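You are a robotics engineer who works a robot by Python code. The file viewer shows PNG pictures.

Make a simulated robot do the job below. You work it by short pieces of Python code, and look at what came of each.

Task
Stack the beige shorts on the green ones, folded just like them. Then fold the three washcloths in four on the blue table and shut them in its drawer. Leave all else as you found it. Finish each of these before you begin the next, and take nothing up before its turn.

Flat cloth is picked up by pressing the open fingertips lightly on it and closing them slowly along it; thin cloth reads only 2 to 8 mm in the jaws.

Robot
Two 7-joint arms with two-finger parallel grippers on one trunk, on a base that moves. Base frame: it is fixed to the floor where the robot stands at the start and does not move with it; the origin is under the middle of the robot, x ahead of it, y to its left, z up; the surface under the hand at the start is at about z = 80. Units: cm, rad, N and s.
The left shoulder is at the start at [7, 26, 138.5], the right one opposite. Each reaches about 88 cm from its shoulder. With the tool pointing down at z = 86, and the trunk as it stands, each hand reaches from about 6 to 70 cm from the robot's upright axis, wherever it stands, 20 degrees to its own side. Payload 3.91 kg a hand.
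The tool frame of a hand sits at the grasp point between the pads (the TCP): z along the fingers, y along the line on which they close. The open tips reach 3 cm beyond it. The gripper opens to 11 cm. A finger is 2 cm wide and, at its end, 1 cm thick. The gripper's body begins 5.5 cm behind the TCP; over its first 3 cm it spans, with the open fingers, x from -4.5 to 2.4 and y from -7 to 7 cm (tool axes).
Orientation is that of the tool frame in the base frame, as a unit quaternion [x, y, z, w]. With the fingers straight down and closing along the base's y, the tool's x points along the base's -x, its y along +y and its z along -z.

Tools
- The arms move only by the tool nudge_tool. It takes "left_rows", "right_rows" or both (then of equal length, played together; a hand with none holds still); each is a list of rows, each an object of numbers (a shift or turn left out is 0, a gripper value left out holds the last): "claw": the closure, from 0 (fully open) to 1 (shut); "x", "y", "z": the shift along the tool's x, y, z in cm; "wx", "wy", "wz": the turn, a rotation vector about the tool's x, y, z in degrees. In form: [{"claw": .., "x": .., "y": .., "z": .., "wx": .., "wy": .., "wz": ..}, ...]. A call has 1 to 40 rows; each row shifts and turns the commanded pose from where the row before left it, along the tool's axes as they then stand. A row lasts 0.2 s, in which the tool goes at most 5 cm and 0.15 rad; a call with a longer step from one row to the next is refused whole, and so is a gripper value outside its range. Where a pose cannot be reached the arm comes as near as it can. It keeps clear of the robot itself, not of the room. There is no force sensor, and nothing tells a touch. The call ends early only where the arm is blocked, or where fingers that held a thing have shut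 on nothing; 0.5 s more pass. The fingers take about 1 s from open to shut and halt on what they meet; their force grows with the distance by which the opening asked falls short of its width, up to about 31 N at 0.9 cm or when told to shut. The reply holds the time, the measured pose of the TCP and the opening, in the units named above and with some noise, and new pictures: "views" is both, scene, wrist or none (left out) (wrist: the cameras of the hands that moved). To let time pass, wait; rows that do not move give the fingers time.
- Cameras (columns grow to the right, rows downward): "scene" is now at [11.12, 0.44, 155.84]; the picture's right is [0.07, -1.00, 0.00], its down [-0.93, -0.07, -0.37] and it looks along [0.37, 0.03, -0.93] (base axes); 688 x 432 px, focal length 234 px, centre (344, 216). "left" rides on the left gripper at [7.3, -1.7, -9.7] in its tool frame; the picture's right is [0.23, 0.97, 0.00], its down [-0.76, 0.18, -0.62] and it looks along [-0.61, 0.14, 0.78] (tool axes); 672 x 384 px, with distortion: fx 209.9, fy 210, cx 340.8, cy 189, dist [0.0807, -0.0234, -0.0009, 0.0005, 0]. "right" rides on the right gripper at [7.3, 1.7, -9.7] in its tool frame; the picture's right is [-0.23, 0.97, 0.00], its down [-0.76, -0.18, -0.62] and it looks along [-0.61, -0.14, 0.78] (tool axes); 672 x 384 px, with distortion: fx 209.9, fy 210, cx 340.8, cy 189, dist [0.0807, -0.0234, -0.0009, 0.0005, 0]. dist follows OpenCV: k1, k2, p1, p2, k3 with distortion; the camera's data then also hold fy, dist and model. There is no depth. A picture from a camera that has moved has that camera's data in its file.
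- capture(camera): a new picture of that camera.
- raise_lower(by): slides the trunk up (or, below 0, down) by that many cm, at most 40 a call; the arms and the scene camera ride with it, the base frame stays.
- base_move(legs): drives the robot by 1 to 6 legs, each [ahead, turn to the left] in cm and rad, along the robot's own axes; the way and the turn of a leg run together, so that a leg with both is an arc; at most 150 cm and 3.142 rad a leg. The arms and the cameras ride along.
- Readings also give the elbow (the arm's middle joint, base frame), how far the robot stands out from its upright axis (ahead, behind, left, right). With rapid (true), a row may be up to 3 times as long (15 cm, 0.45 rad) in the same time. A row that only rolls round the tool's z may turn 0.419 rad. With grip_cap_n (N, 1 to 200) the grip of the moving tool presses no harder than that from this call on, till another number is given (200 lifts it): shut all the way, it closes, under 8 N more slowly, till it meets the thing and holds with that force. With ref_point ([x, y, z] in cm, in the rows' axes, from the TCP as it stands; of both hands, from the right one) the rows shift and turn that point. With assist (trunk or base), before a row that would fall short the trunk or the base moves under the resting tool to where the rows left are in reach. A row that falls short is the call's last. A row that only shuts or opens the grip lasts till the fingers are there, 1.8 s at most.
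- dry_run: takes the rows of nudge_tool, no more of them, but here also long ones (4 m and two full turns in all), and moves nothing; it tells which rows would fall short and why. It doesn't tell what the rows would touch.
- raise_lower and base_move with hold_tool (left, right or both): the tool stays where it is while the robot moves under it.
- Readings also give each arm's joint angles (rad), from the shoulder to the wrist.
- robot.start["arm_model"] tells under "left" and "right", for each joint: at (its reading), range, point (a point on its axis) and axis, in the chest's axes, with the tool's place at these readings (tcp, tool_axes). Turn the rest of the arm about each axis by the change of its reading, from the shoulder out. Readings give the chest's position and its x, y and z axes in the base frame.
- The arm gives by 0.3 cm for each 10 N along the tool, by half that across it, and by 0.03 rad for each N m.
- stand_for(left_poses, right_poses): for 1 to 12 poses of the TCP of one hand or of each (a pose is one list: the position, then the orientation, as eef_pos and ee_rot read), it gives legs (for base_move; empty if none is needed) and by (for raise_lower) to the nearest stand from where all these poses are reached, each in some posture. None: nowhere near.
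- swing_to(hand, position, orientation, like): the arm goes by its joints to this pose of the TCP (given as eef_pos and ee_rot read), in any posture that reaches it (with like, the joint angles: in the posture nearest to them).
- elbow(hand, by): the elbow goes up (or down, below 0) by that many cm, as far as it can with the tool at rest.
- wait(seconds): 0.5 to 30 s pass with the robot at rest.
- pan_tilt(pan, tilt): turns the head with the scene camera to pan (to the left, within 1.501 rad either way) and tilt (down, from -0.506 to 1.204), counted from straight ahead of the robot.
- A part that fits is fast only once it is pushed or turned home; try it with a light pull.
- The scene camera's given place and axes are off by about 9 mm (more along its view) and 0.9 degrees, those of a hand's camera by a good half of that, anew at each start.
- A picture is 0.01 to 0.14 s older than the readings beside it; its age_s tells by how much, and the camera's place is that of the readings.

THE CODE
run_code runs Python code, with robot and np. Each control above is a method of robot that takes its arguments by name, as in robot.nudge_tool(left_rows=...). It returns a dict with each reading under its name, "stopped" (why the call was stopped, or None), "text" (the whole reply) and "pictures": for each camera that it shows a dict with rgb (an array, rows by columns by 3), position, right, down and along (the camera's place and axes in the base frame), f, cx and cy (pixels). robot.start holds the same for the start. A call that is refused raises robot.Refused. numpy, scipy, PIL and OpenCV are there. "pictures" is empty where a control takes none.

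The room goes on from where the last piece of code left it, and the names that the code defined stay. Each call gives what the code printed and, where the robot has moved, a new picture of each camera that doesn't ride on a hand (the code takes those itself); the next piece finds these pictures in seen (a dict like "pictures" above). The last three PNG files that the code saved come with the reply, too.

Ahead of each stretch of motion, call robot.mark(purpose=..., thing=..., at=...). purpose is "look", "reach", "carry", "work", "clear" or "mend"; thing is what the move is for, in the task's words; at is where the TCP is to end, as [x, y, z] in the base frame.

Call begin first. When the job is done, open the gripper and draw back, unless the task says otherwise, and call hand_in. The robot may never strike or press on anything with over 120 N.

Request:
begin()

```text
The code runs in /workdir/runs/start0.
clock: 0.0
left_eef_pos: [45.73, 26.24, 84.8]
left_ee_rot: [0.0, 1.0, 0.0, -0.001]
left_width: 11.0
left_joint angles: [0.122, -0.002, 0.01, 1.627, -0.014, -1.751, 0.002]
left_elbow: [14.7, 26.0, 101.4]
right_eef_pos: [44.41, -10.82, 92.31]
right_ee_rot: [0.0, 1.0, 0.0, 0.0]
right_width: 11.0
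right_joint angles: [0.188, -0.075, -0.38, 1.77, 0.003, -1.972, 0.384]
right_elbow: [16.9, -22.0, 102.1]
trunk travel left (down, up): [-89.5, 4.5]
robot x, y, heading: [0.14, 0.29, -0.001]
stands out: [50.0, 28.0, 33.0, 32.0]
chest position: [0.02, 0.01, 138.53]
chest axes: [[1.0, 0.0, -0.0001], [0.0, 1.0, -0.0001], [0.0001, 0.0001, 1.0]]
head pan, tilt: [0.072, 1.192]
at 0 s; pictures: scene
```

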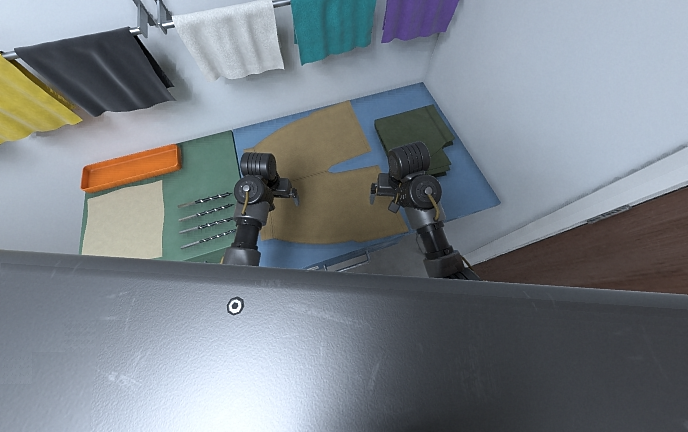

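```python
import pprint
from PIL import Image
print(robot.start.keys())
print(robot.start['text'] if 'text' in robot.start else '')
pprint.pprint(robot.start['arm_model'])
def save(p,name,scale=1):
    im=Image.fromarray(p['rgb'])
    if scale!=1: im=im.resize((int(im.width*scale),int(im.height*scale)),Image.LANCZOS)
    im.save(name)
P={}
for c in ['scene','left','right']:
    r=robot.capture(camera=c)
    P[c]=r['pictures'][c]
    print(c,{k:v for k,v in P[c].items() if k!='rgb'})
    save(P[c],c+'.png',2)
```

```text
dict_keys(['stopped', 'text', 'clock', 'left_eef_pos', 'left_ee_rot', 'left_width', 'left_joint angles', 'left_elbow', 'right_eef_pos', 'right_ee_rot', 'right_width', 'right_joint angles', 'right_elbow', 'trunk travel left (down, up)', 'robot x, y, heading', 'stands out', 'chest position', 'chest axes', 'head pan, tilt', 'pictures', 'arm_model'])
clock: 0.0
left_eef_pos: [45.73, 26.24, 84.8]
left_ee_rot: [0.0, 1.0, 0.0, -0.001]
left_width: 11.0
left_joint angles: [0.122, -0.002, 0.01, 1.627, -0.014, -1.751, 0.002]
left_elbow: [14.7, 26.0, 101.4]
right_eef_pos: [44.41, -10.82, 92.31]
right_ee_rot: [0.0, 1.0, 0.0, 0.0]
right_width: 11.0
right_joint angles: [0.188, -0.075, -0.38, 1.77, 0.003, -1.972, 0.384]
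right_elbow: [16.9, -22.0, 102.1]
trunk travel left (down, up): [-89.5, 4.5]
robot x, y, heading: [0.14, 0.29, -0.001]
stands out: [50.0, 28.0, 33.0, 32.0]
chest position: [0.02, 0.01, 138.53]
chest axes: [[1.0, 0.0, -0.0001], [0.0, 1.0, -0.0001], [0.0001, 0.0001, 1.0]]
head pan, tilt: [0.072, 1.192]
{'left': {'at': [0.12305,
                 -0.00122,
                 0.011,
                 1.62647,
                 -0.01414,
                 -1.75039,
                 0.00209],
          'axis': [[0.0, -1.0, -0.0001],
                   [0.9924, 0.0, 0.1229],
                   [-0.1229, 0.0011, 0.9924],
                   [0.0108, -0.9999, 0.0025],
                   [-0.1779, 0.0005, 0.9841],
                   [-0.003, -1.0, 0.0],
                   [0.0008, 0.0, 1.0]],
          'point': [[6.98, 18.77, 0.01],
                    [6.98, 26.01, 0.01],
                    [8.38, 26.0, -11.26],
                    [14.71, 26.0, -37.16],
                    [38.1, 26.26, -36.09],
                    [45.73, 26.23, -34.71],
                    [45.72, 26.23, -40.21]],
          'range': [[-1.15192, 2.96706],
                    [-0.40143, 2.56563],
                    [-2.56563, 2.56563],
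                    [0.03491, 2.51327],
                    [-1.46608, 1.46608],
                    [-2.00713, 2.00713],
                    [-3.00197, 3.00197]],
          'slides': [False, False, False, False, False, False, False],
          'tcp': [45.71, 26.23, -53.71],
          'tool_axes': [[-1.0, 0.0008, 0.0008],
                        [0.0008, 1.0, 0.0],
                        [-0.0008, 0.0, -1.0]]},
 'right': {'at': [0.1885,
                  -0.0754,
                  -0.37961,
                  1.76907,
                  0.00314,
                  -1.97205,
                  0.38397],
           'axis': [[0.0, -1.0, -0.0001],
                    [-0.9823, 0.0, -0.1874],
                    [0.1869, 0.0753, -0.9795],
                    [0.3772, -0.9261, 0.0007],
                    [0.3619, 0.1466, -0.9206],
                    [0.3744, -0.9273, -0.0005],
                    [-0.0004, 0.0004, -1.0]],
           'point': [[6.98, -18.79, 0.01],
                     [6.98, -26.02, 0.01],
                     [9.1, -25.17, -11.11],
                     [16.87, -22.03, -36.43],
                     [37.77, -13.51, -30.23],
                     [44.39, -10.84, -27.2],
                     [44.39, -10.83, -32.7]],
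           'range': [[-1.15192, 2.96706],
                     [-0.40143, 2.56563],
                     [-2.56563, 2.56563],
                     [0.03491, 2.51327],
                     [-1.46608, 1.46608],
                     [-2.00713, 2.00713],
                     [-3.00197, 3.00197]],
           'slides': [False, False, False, False, False, False, False],
           'tcp': [44.39, -10.83, -46.2],
           'tool_axes': [[-1.0, 0.0002, 0.0004],
                         [0.0002, 1.0, 0.0004],
                         [-0.0004, 0.0004, -1.0]]}}
scene {'position': array([ 11.12,   0.44, 155.84]), 'right': array([ 0.0712, -0.9975,  0.    ]), 'down': array([-0.927 , -0.0662, -0.3692]), 'along': array([ 0.3683,  0.0262, -0.9293]), 'f': 234.2, 'cx': 344.0, 'cy': 216.0, 'age_s': 0.048}
left {'position': array([38.4 , 24.55, 94.55]), 'right': array([-2.271e-01,  9.738e-01, -9.000e-04]), 'down': array([0.7621, 0.1784, 0.6225]), 'along': array([ 0.6064,  0.1406, -0.7826]), 'f': 209.9, 'cx': 340.8, 'cy': 189.0, 'fy': 210.0, 'dist': array([ 0.0807, -0.0234, -0.0009,  0.0005,  0.    ]), 'model': 'radial', 'age_s': 0.027}
right {'position': array([ 37.09,  -9.13, 102.07]), 'right': array([ 2.268e-01,  9.739e-01, -7.000e-04]), 'down': array([ 0.762, -0.177,  0.623]), 'along': array([ 0.6066, -0.1418, -0.7823]), 'f': 209.9, 'cx': 340.8, 'cy': 189.0, 'fy': 210.0, 'dist': array([ 0.0807, -0.0234, -0.0009,  0.0005,  0.    ]), 'model': 'radial', 'age_s': 0.04}
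at 0 s; pictures: scene.png, left.png, right.png
```

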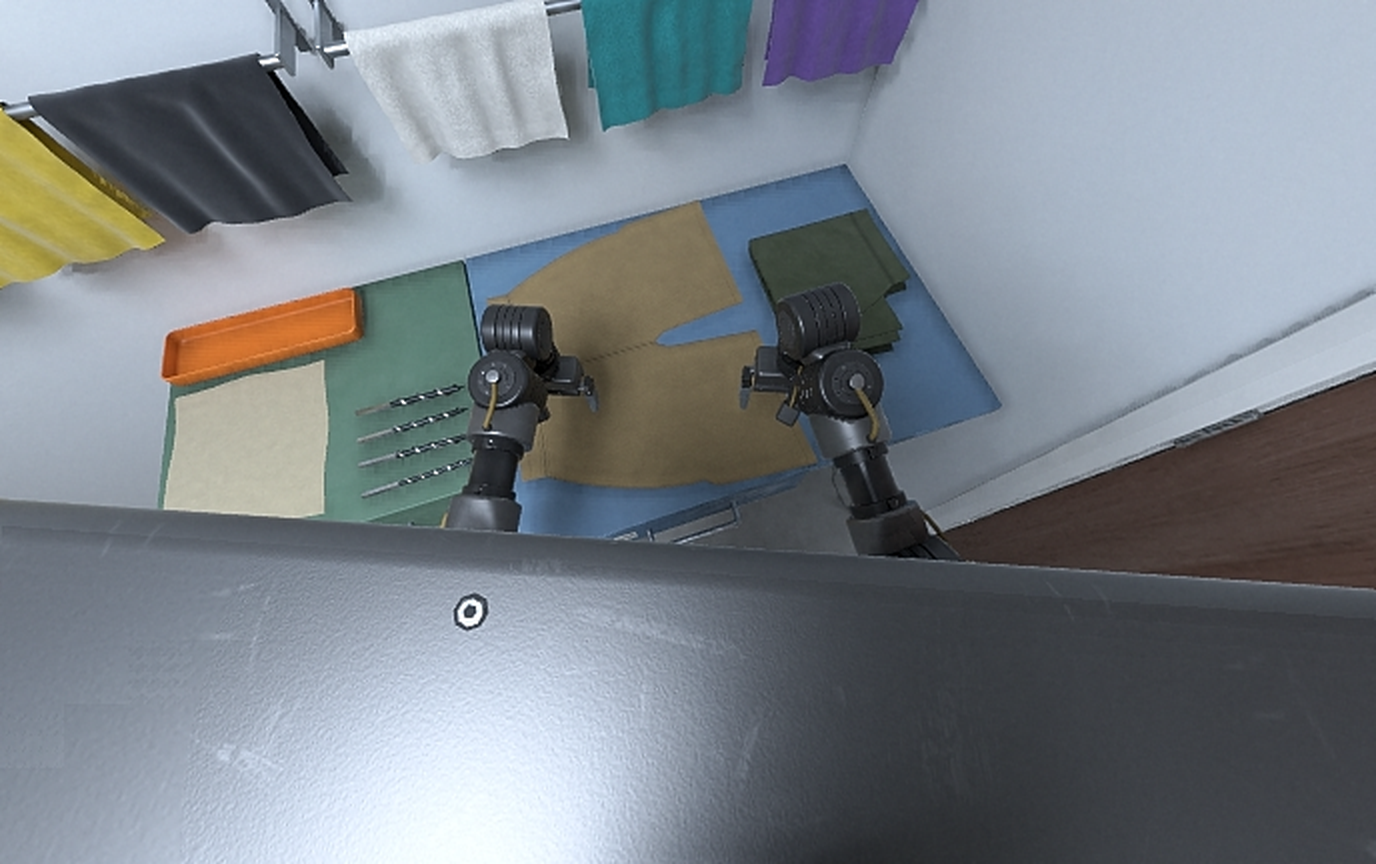

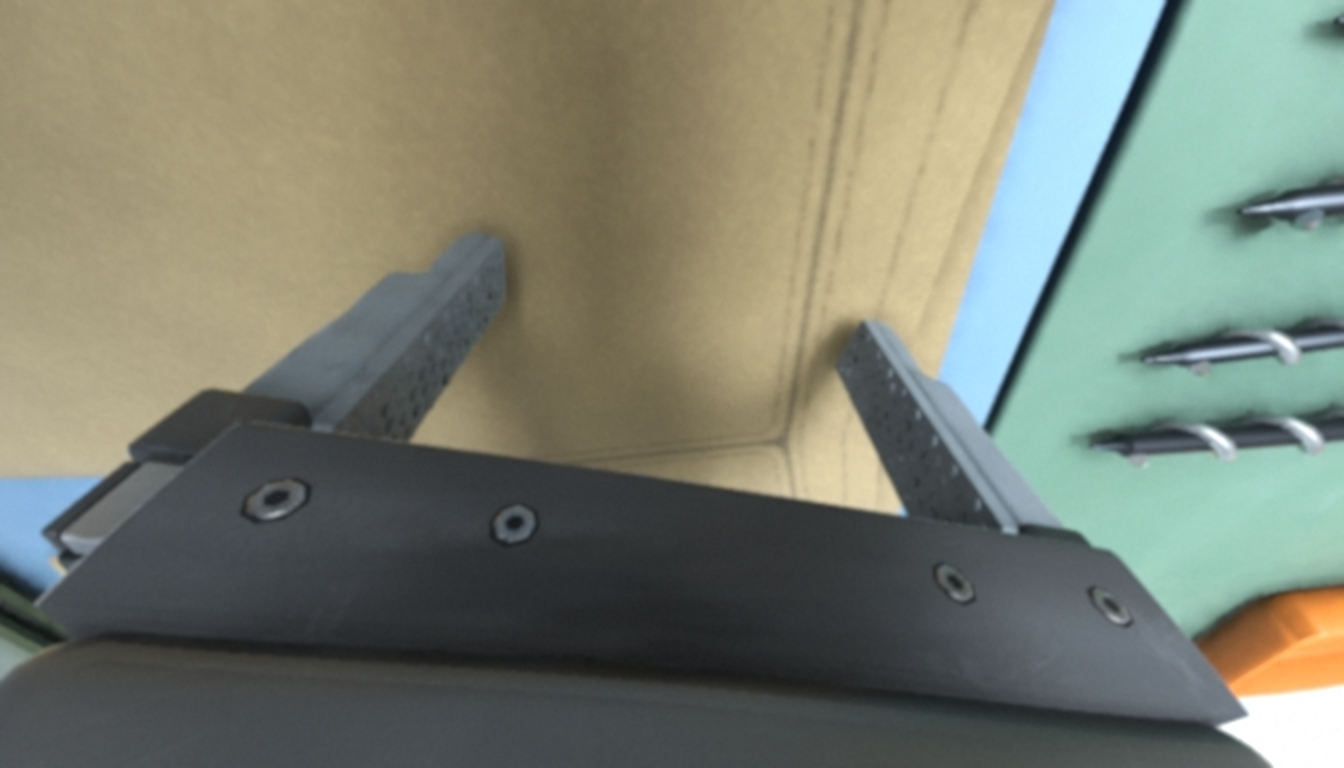

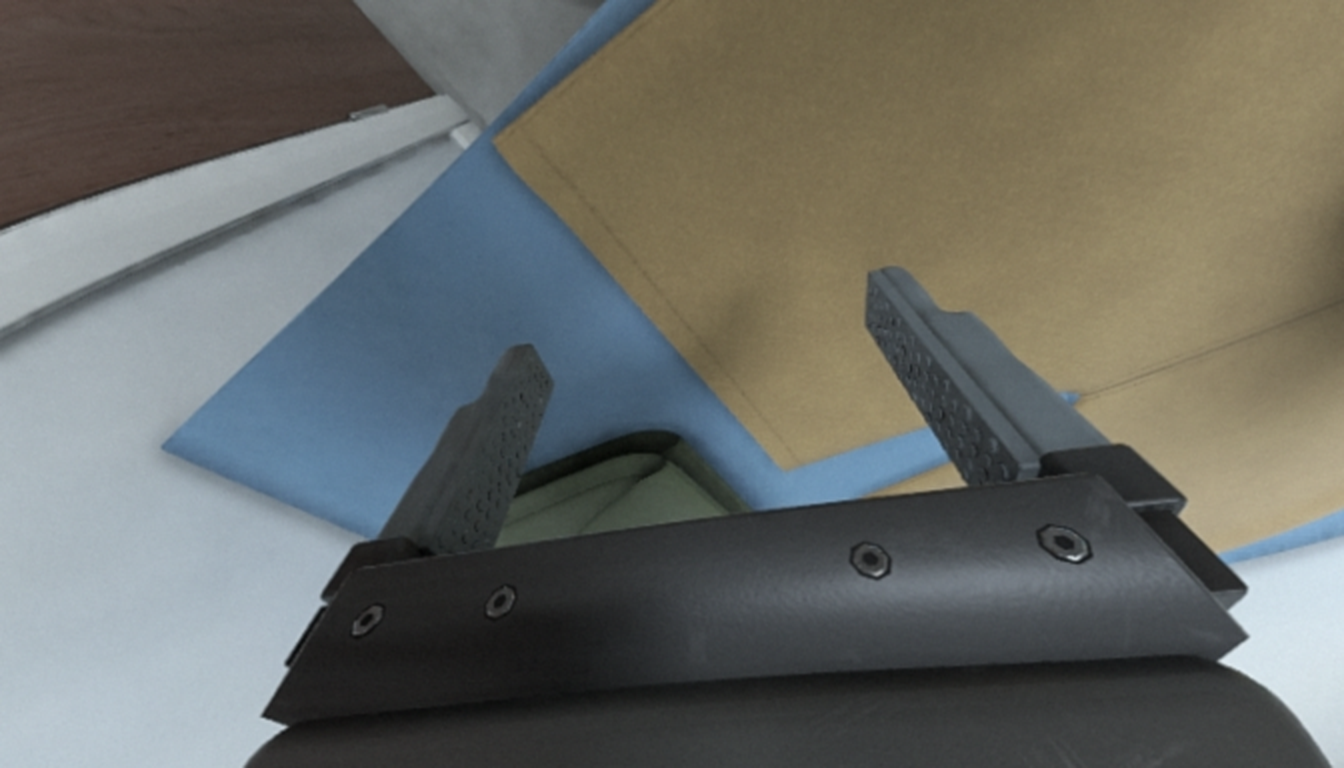

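```python
import cv2
from scipy.spatial.transform import Rotation as Rot
def ray(p,u,v):
    if 'dist' in p:
        K=np.array([[p['f'],0,p['cx']],[0,p['fy'],p['cy']],[0,0,1]])
        n=cv2.undistortPointsIter(np.array([[[u,v]]],float),K,np.array(p['dist']),None,None,(3,100,1e-9))[0,0]
    else: n=[(u-p['cx'])/p['f'],(v-p['cy'])/p['f']]
    d=np.array(p['along'])+n[0]*np.array(p['right'])+n[1]*np.array(p['down'])
    return d/np.linalg.norm(d)
def onz(p,u,v,z=80):
    d=ray(p,u,v); o=np.array(p['position']); return o+d*(z-o[2])/d[2]
def proj(p,X):
    X=np.asarray(X,float)-np.array(p['position'])
    zz=X@np.array(p['along']); x=X@np.array(p['right'])/zz; y=X@np.array(p['down'])/zz
    if 'dist' in p:
        k1,k2,p1,p2,k3=p['dist']; r2=x*x+y*y
        bad=r2>4.2
        f=1+k1*r2+k2*r2*r2+k3*r2**3
        x,y=x*f+2*p1*x*y+p2*(r2+2*x*x), y*f+p1*(r2+2*y*y)+2*p2*x*y
        x=np.where(bad,-100,x)
    u=p['cx']+p['f']*x; v=p['cy']+p.get('fy',p['f'])*y
    u=np.where(zz>0,u,-1e4)
    return np.stack([u,v],-1)
def ortho(p,name,xr=(10,100),yr=(-60,50),z=80,s=10,grid=10,gain=1):
    xs=xr[1]-np.arange(int((xr[1]-xr[0])*s))/s; ys=yr[1]-np.arange(int((yr[1]-yr[0])*s))/s
    X,Y=np.meshgrid(xs,ys,indexing='ij')
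    uv=proj(p,np.stack([X,Y,np.full_like(X,z)],-1)).astype(np.float32)
    im=cv2.remap(p['rgb'],uv[...,0],uv[...,1],cv2.INTER_CUBIC)
    im=np.clip(im.astype(float)*gain,0,255).astype(np.uint8)
    if grid:
        ov=im.copy()
        for x in np.arange(np.ceil(xr[0]/grid)*grid,xr[1],grid):
            r=int((xr[1]-x)*s); cv2.line(ov,(0,r),(im.shape[1],r),(255,255,0),1); cv2.putText(im,str(int(x)),(2,r-2),0,0.45,(255,0,0),1); cv2.putText(ov,str(int(x)),(2,r-2),0,0.45,(255,0,0),1)
        for y in np.arange(np.ceil(yr[0]/grid)*grid,yr[1],grid):
            c=int((yr[1]-y)*s); cv2.line(ov,(c,0),(c,im.shape[0]),(255,255,0),1); cv2.putText(im,str(int(y)),(c+2,12),0,0.45,(255,0,0),1); cv2.putText(ov,str(int(y)),(c+2,12),0,0.45,(255,0,0),1)
        im=cv2.addWeighted(im,0.7,ov,0.3,0)
    if name: Image.fromarray(im).save(name)
    return im
def crop(p,box,name,scale=4,gain=1):
    a=np.clip(p['rgb'].astype(float)*gain,0,255).astype(np.uint8)
    im=Image.fromarray(a).crop(box); im=im.resize((int(im.width*scale),int(im.height*scale)),Image.BICUBIC); im.save(name)
def avgcap(c,n=6):
    ps=[robot.capture(camera=c)['pictures'][c] for i in range(n)]
    p=dict(ps[-1]); p['rgb']=np.mean([q['rgb'].astype(float) for q in ps],0).round().astype(np.uint8); return p
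S0=avgcap('scene')
ortho(S0,'o.png',xr=(10,100),yr=(-60,50),s=11)
crop(S0,(350,80,480,200),'c.png',8,1.8)
for uv in [(233,130),(423,82),(500,203),(308,268)]: print(onz(S0,*uv))
```

```text
[75.61150977 50.43882168 80.        ]
[108.57492354 -28.33019768  80.        ]
[ 50.10640483 -52.51389474  80.        ]
[22.48402106 12.80148611 80.        ]
at 0 s; pictures: o.png, c.png
```

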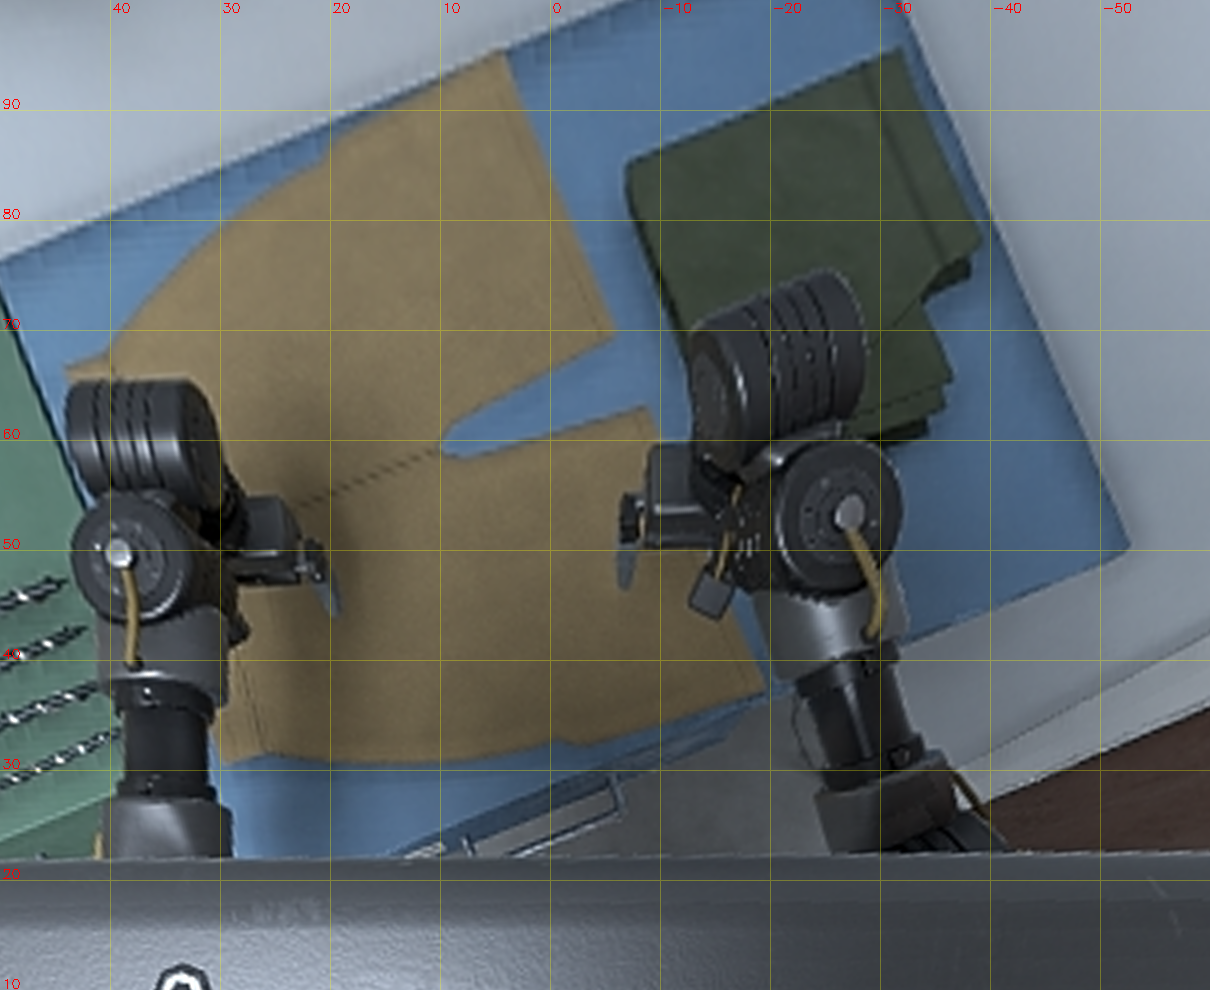

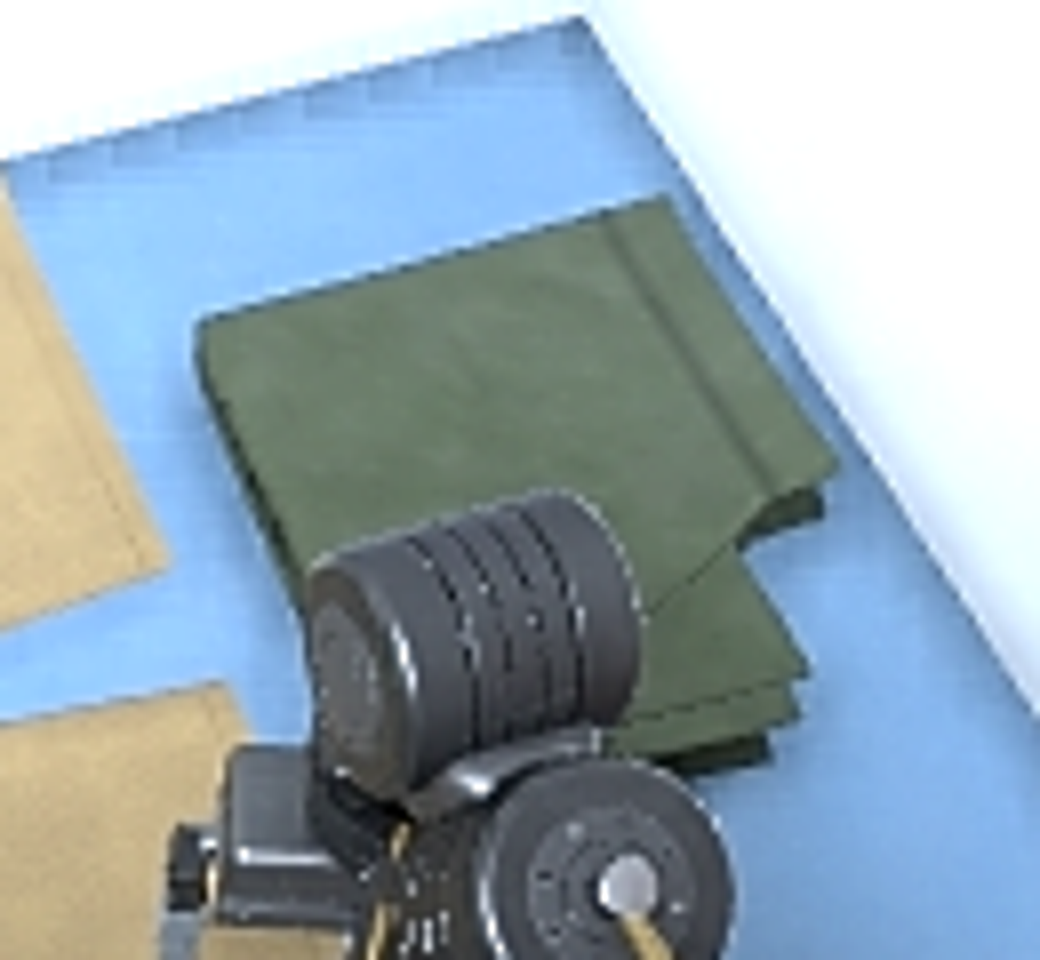

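```python
robot.mark(purpose="look",thing="washcloths",at=[45.7,26.2,84.8])
r=robot.pan_tilt(pan=0.45,tilt=0.6)
S1=avgcap('scene')
save(S1,'s.png',2)
print({k:v for k,v in S1.items() if k!='rgb'})
```

```text
{'position': array([ 13.93,   4.3 , 160.71]), 'right': array([ 0.4344, -0.9007,  0.    ]), 'down': array([-0.51  , -0.2459, -0.8243]), 'along': array([ 0.7425,  0.3581, -0.5661]), 'f': 234.2, 'cx': 344.0, 'cy': 216.0, 'age_s': 0.039}
at 1 s; pictures: scene, s.png
```

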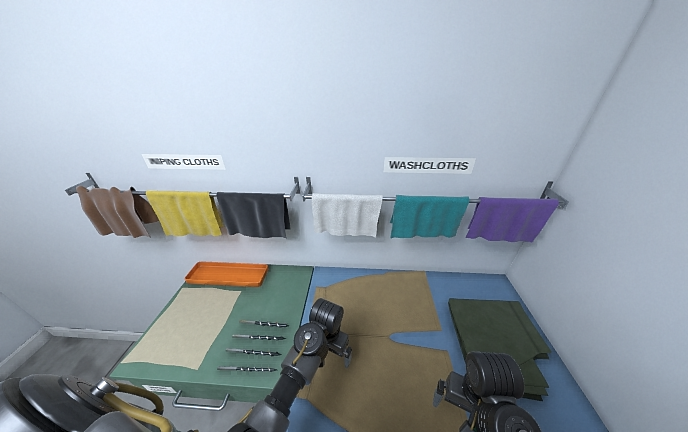

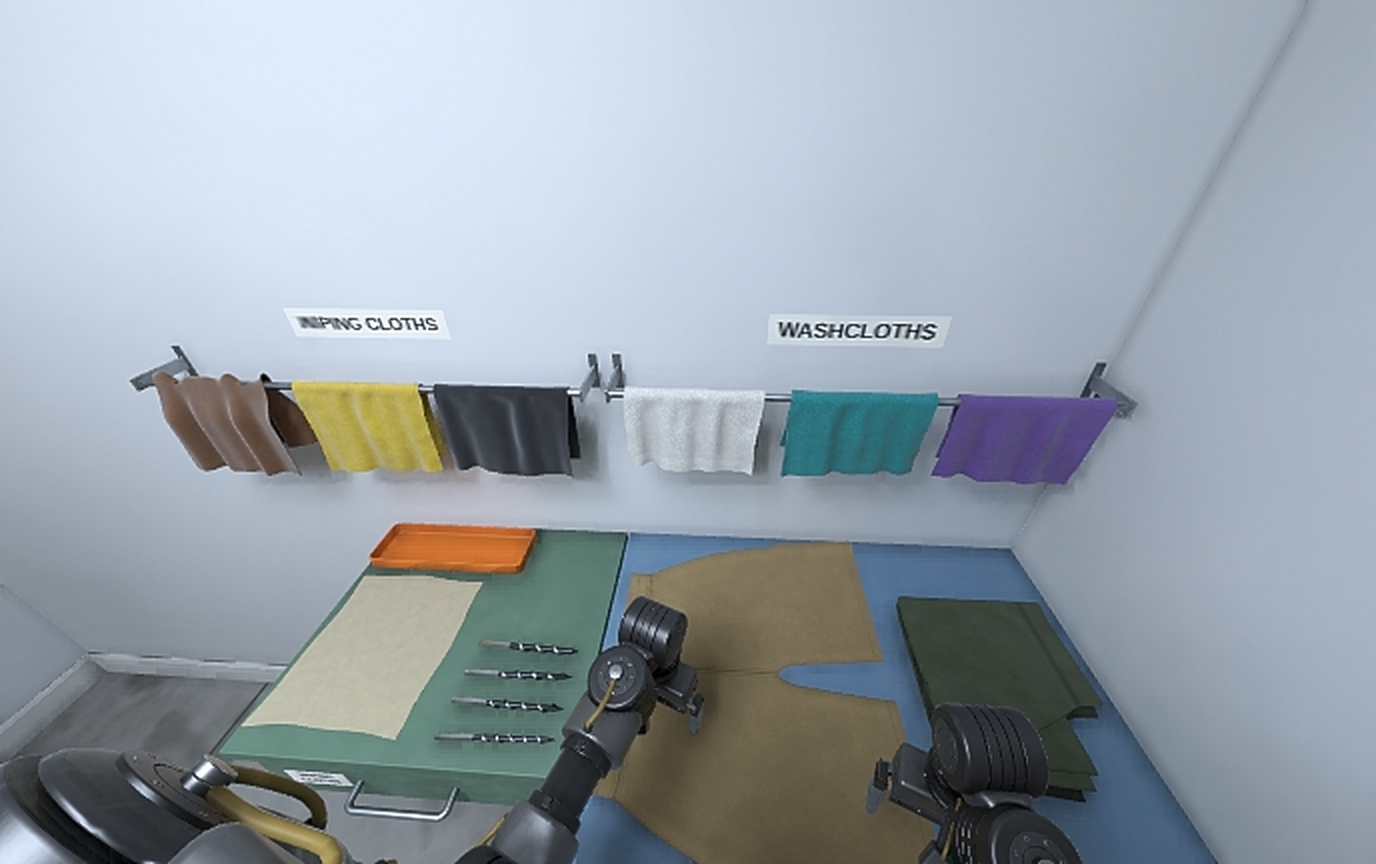

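```python
crop(S1,(290,150,590,260),'c1.png',4.5)
crop(S1,(430,280,570,410),'c2.png',8,1.8)
crop(S0,(280,220,420,280),'c3.png',9,1.5)
for uv in [(314.5,266),(506,274)]: print(onz(S1,*uv))
```

```text
[76.89221318 49.8770686  80.        ]
[109.98482206 -29.8419414   80.        ]
at 1 s; pictures: c1.png, c2.png, c3.png
```

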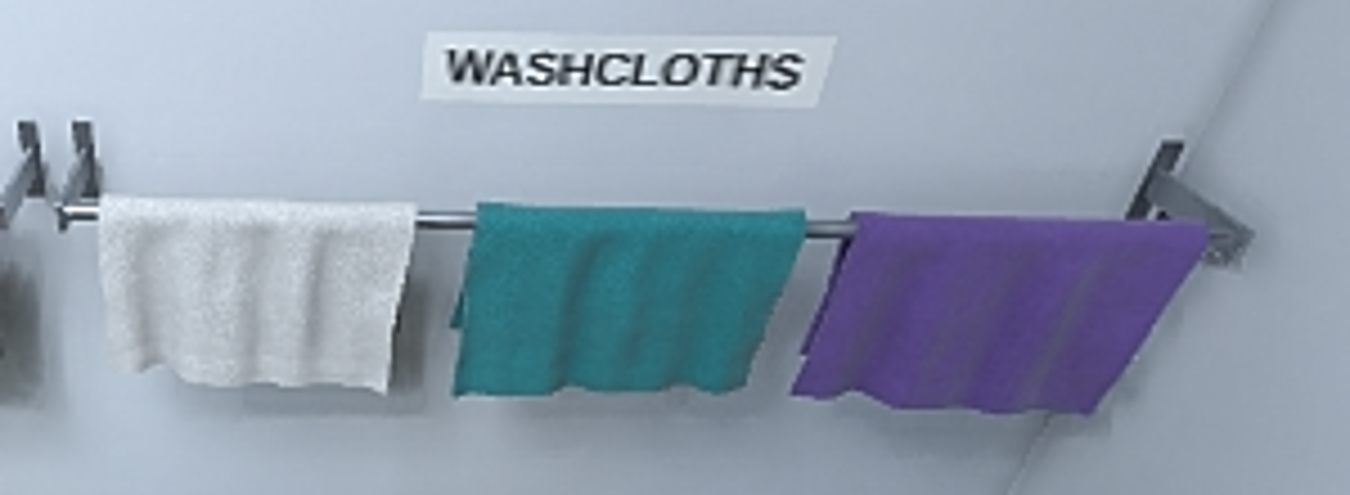

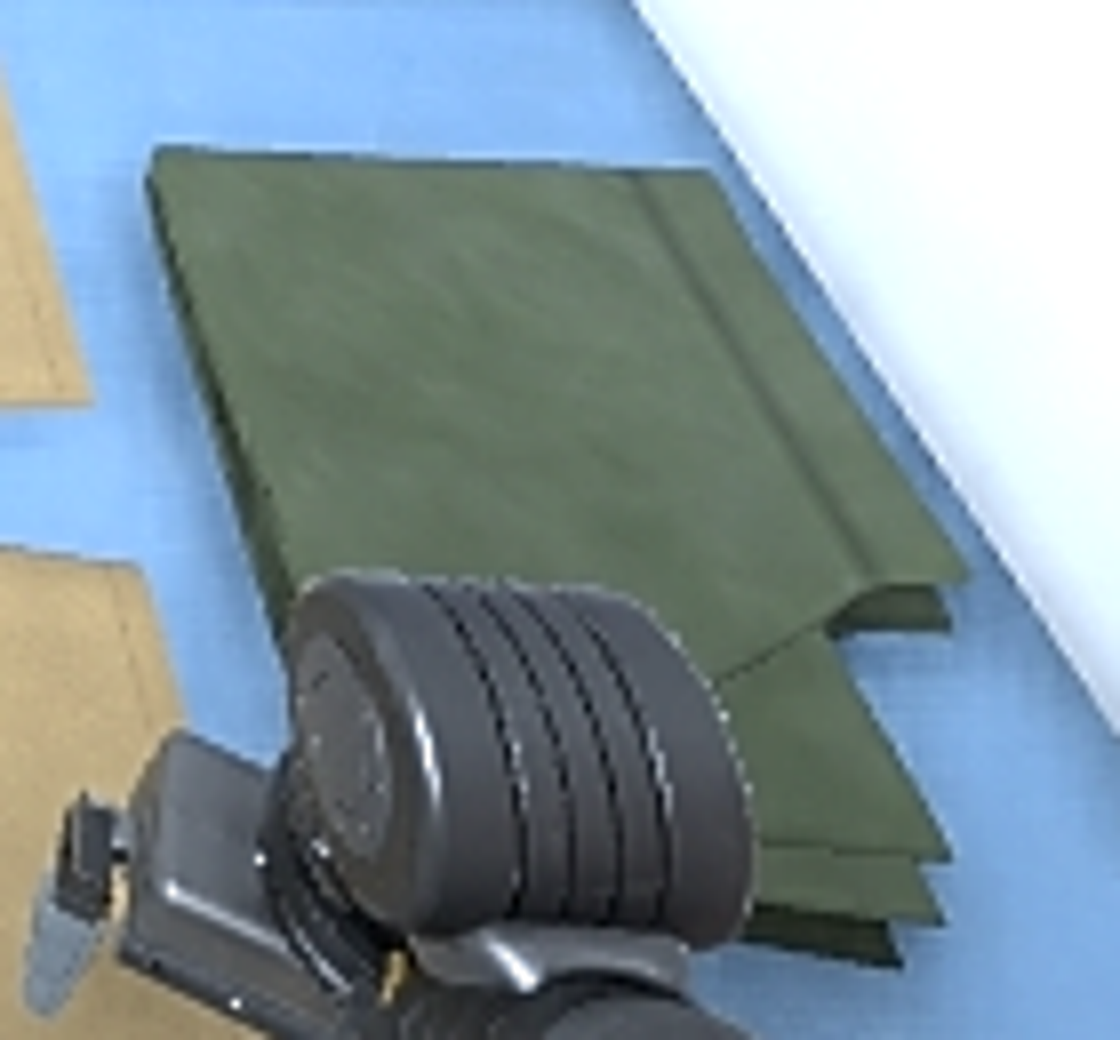

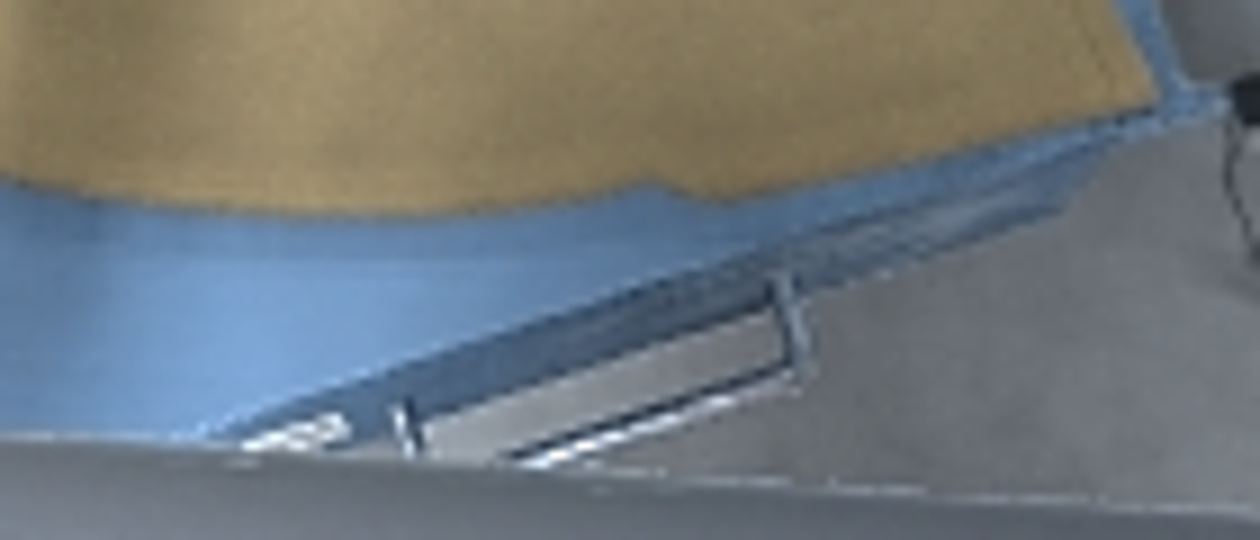

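```python
TH=0.396
RT=Rot.from_euler('z',TH).as_matrix()   # table->base
def T2B(p): return np.asarray(p,float)@RT.T
def B2T(p): return np.asarray(p,float)@RT
def tp(p):
    q=dict(p)
    for k in ['position','right','down','along']: q[k]=B2T(p[k])
    return q
L0=avgcap('left'); R0=avgcap('right')
im1=ortho(tp(S0),'o.png',xr=(15,95),yr=(-75,25),s=12)
ortho(tp(R0),'o2.png',xr=(15,95),yr=(-75,25),s=12)
ortho(tp(L0),'o3.png',xr=(15,95),yr=(-75,25),s=12)
print(B2T(onz(R0,295,2,0)),B2T(onz(R0,295,2,25)))
def ona(p,u,v,a):
    p=tp(p); d=ray(p,u,v); o=p['position']; return o+d*(a-o[0])/d[0]
for nm,uv in dict(brL_top=(308.5,177),brL_bot=(309,193),brR_top=(550.5,181.5),brR_bot=(543,198)).items(): print(nm,ona(S1,*uv,90))
for a in (76,78,80,82):
    print(a,[ona(S1,*uv,a).round(1) for uv in [(304,197.5),(560,202),(318,233),(376,237),(466,237.5),(532,242)]])
```

```text
[ 18.61080389 -34.10446528   0.        ] [ 21.57130283 -31.31856794  25.        ]
brL_top [ 90.          15.22925085 125.10586141]
brL_bot [ 90.          15.60163618 118.64878403]
brR_top [ 90.         -67.278554   125.50490912]
brR_bot [ 90.         -67.80795421 119.09404327]
76 [array([ 76. ,  14.1, 124.8]), array([ 76. , -60.8, 125.6]), array([ 76. ,  10.7, 111.1]), array([ 76. ,  -8.9, 110.2]), array([ 76. , -38.3, 111.3]), array([ 76. , -59.7, 110.4])]
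78 [array([ 78. ,  14.6, 123.7]), array([ 78. , -62.7, 124.5]), array([ 78. ,  11.1, 109.5]), array([ 78. ,  -9.2, 108.6]), array([ 78. , -39.5, 109.7]), array([ 78. , -61.6, 108.7])]
80 [array([ 80. ,  15.1, 122.5]), array([ 80. , -64.7, 123.4]), array([ 80. ,  11.5, 107.9]), array([ 80. ,  -9.4, 107. ]), array([ 80. , -40.7, 108.1]), array([ 80. , -63.4, 107.1])]
82 [array([ 82. ,  15.6, 121.3]), array([ 82. , -66.6, 122.2]), array([ 82. ,  11.9, 106.3]), array([ 82. ,  -9.6, 105.3]), array([ 82. , -41.9, 106.5]), array([ 82. , -65.3, 105.5])]
at 1 s; pictures: o.png, o2.png, o3.png
```

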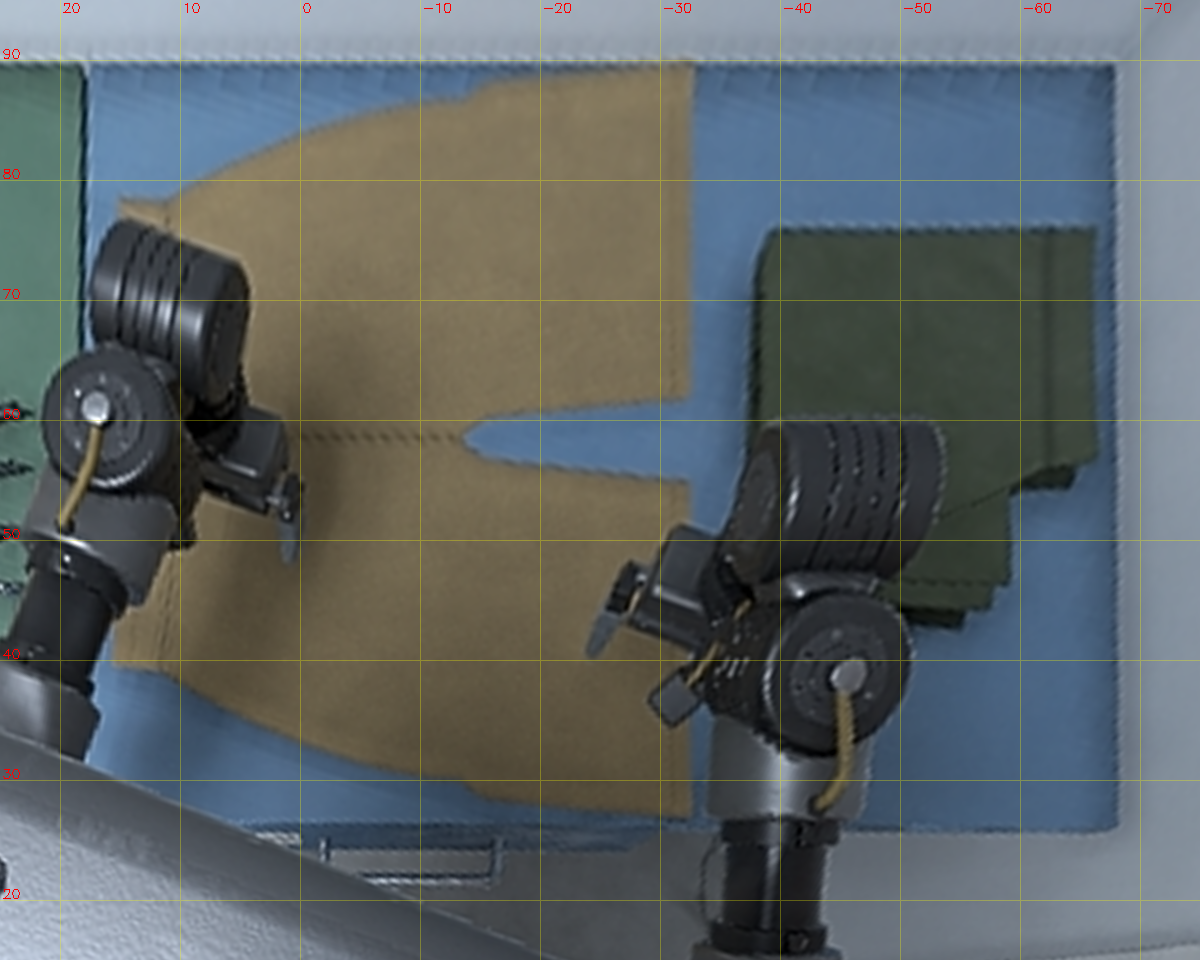

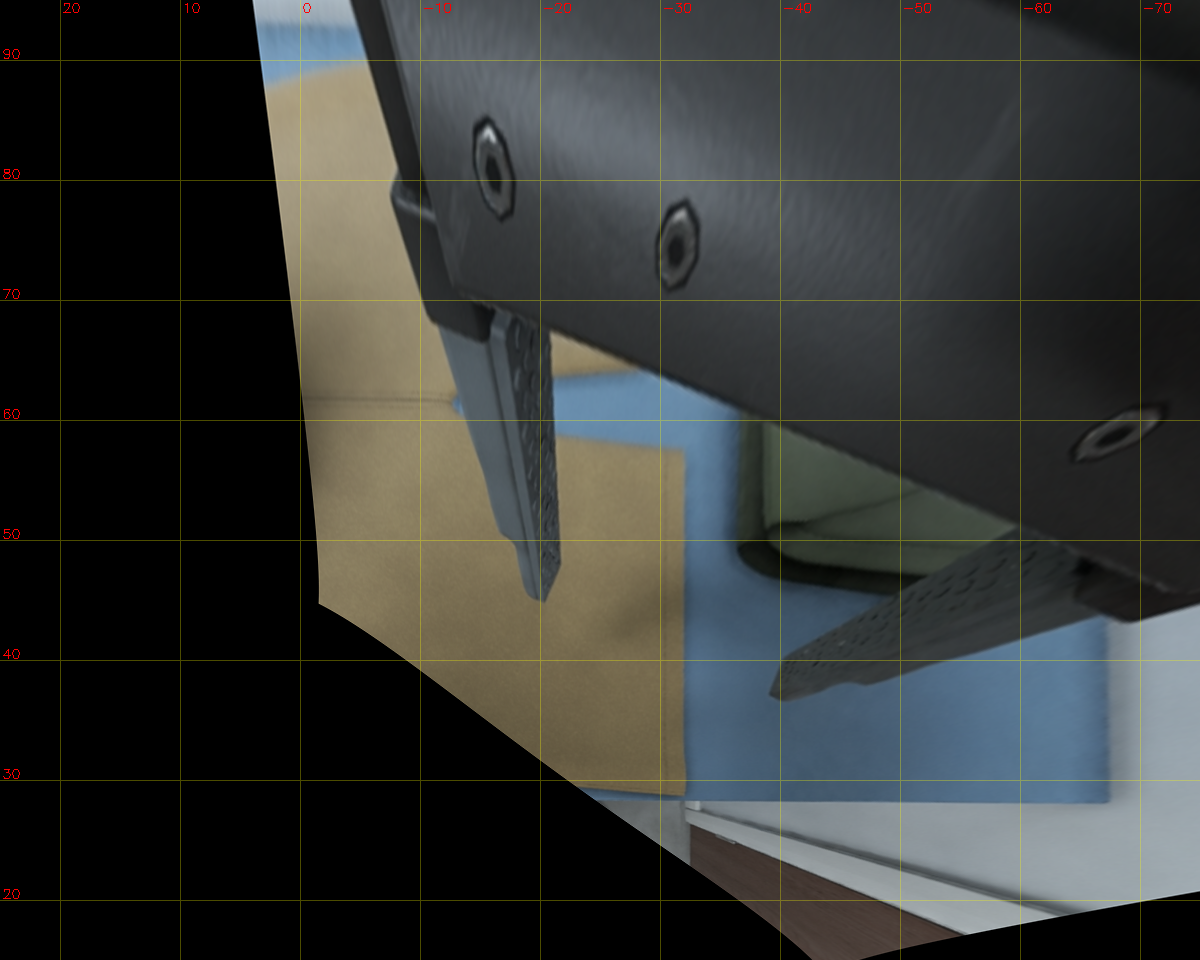

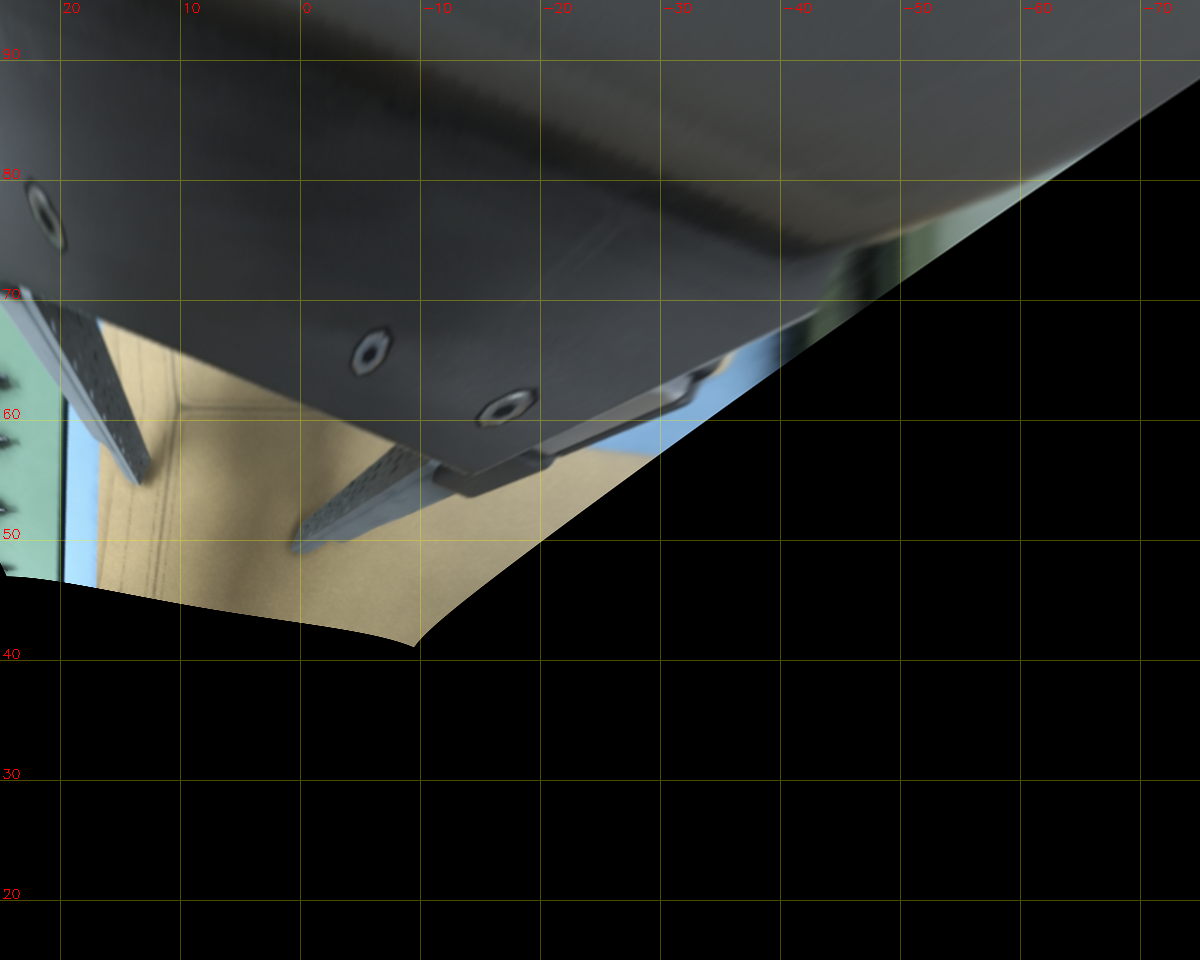

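```python
from PIL import ImageDraw
def marks(p,box,pts,name,scale=8,gain=1,grid=5):
    a=np.clip(p['rgb'].astype(float)*gain,0,255).astype(np.uint8)
    im=Image.fromarray(a).crop(box); im=im.resize((int(im.width*scale),int(im.height*scale)),Image.BICUBIC)
    d=ImageDraw.Draw(im)
    if grid:
        for u in range(int(np.ceil(box[0]/grid)*grid),box[2],grid):
            x=(u-box[0]+.5)*scale; d.line([x,0,x,6],fill='yellow'); 
            if u%(2*grid)==0:d.text((x+1,6),str(u),fill='yellow')
        for v in range(int(np.ceil(box[1]/grid)*grid),box[3],grid):
            y=(v-box[1]+.5)*scale; d.line([0,y,6,y],fill='yellow'); 
            if v%(2*grid)==0:d.text((7,y-5),str(v),fill='yellow')
    for u,v in pts:
        x=(u-box[0]+.5)*scale; y=(v-box[1]+.5)*scale; d.ellipse([x-3,y-3,x+3,y+3],outline='red')
    if name: im.save(name)
    return im
def tips(pos,q,w=11):
    R=Rot.from_quat(q).as_matrix()
    return np.array([np.array(pos)+R@np.array([x,s*(w/2+dy),3]) for s in (-1,1) for x in (-1,1) for dy in (0,)])
st=robot.start
tl=tips(st['left_eef_pos'],st['left_ee_rot']); tr=tips(st['right_eef_pos'],st['right_ee_rot'])
marks(S0,(280,150,420,250),proj(S0,np.vstack([tl,tr])),'a.png',9,1.4)
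marks(R0,(220,40,560,260),proj(R0,tr),'b.png',4,1.2,10)
marks(L0,(200,90,660,280),proj(L0,tl),'c.png',3,1.0,10)
```

```text
at 1 s; pictures: a.png, b.png, c.png
```

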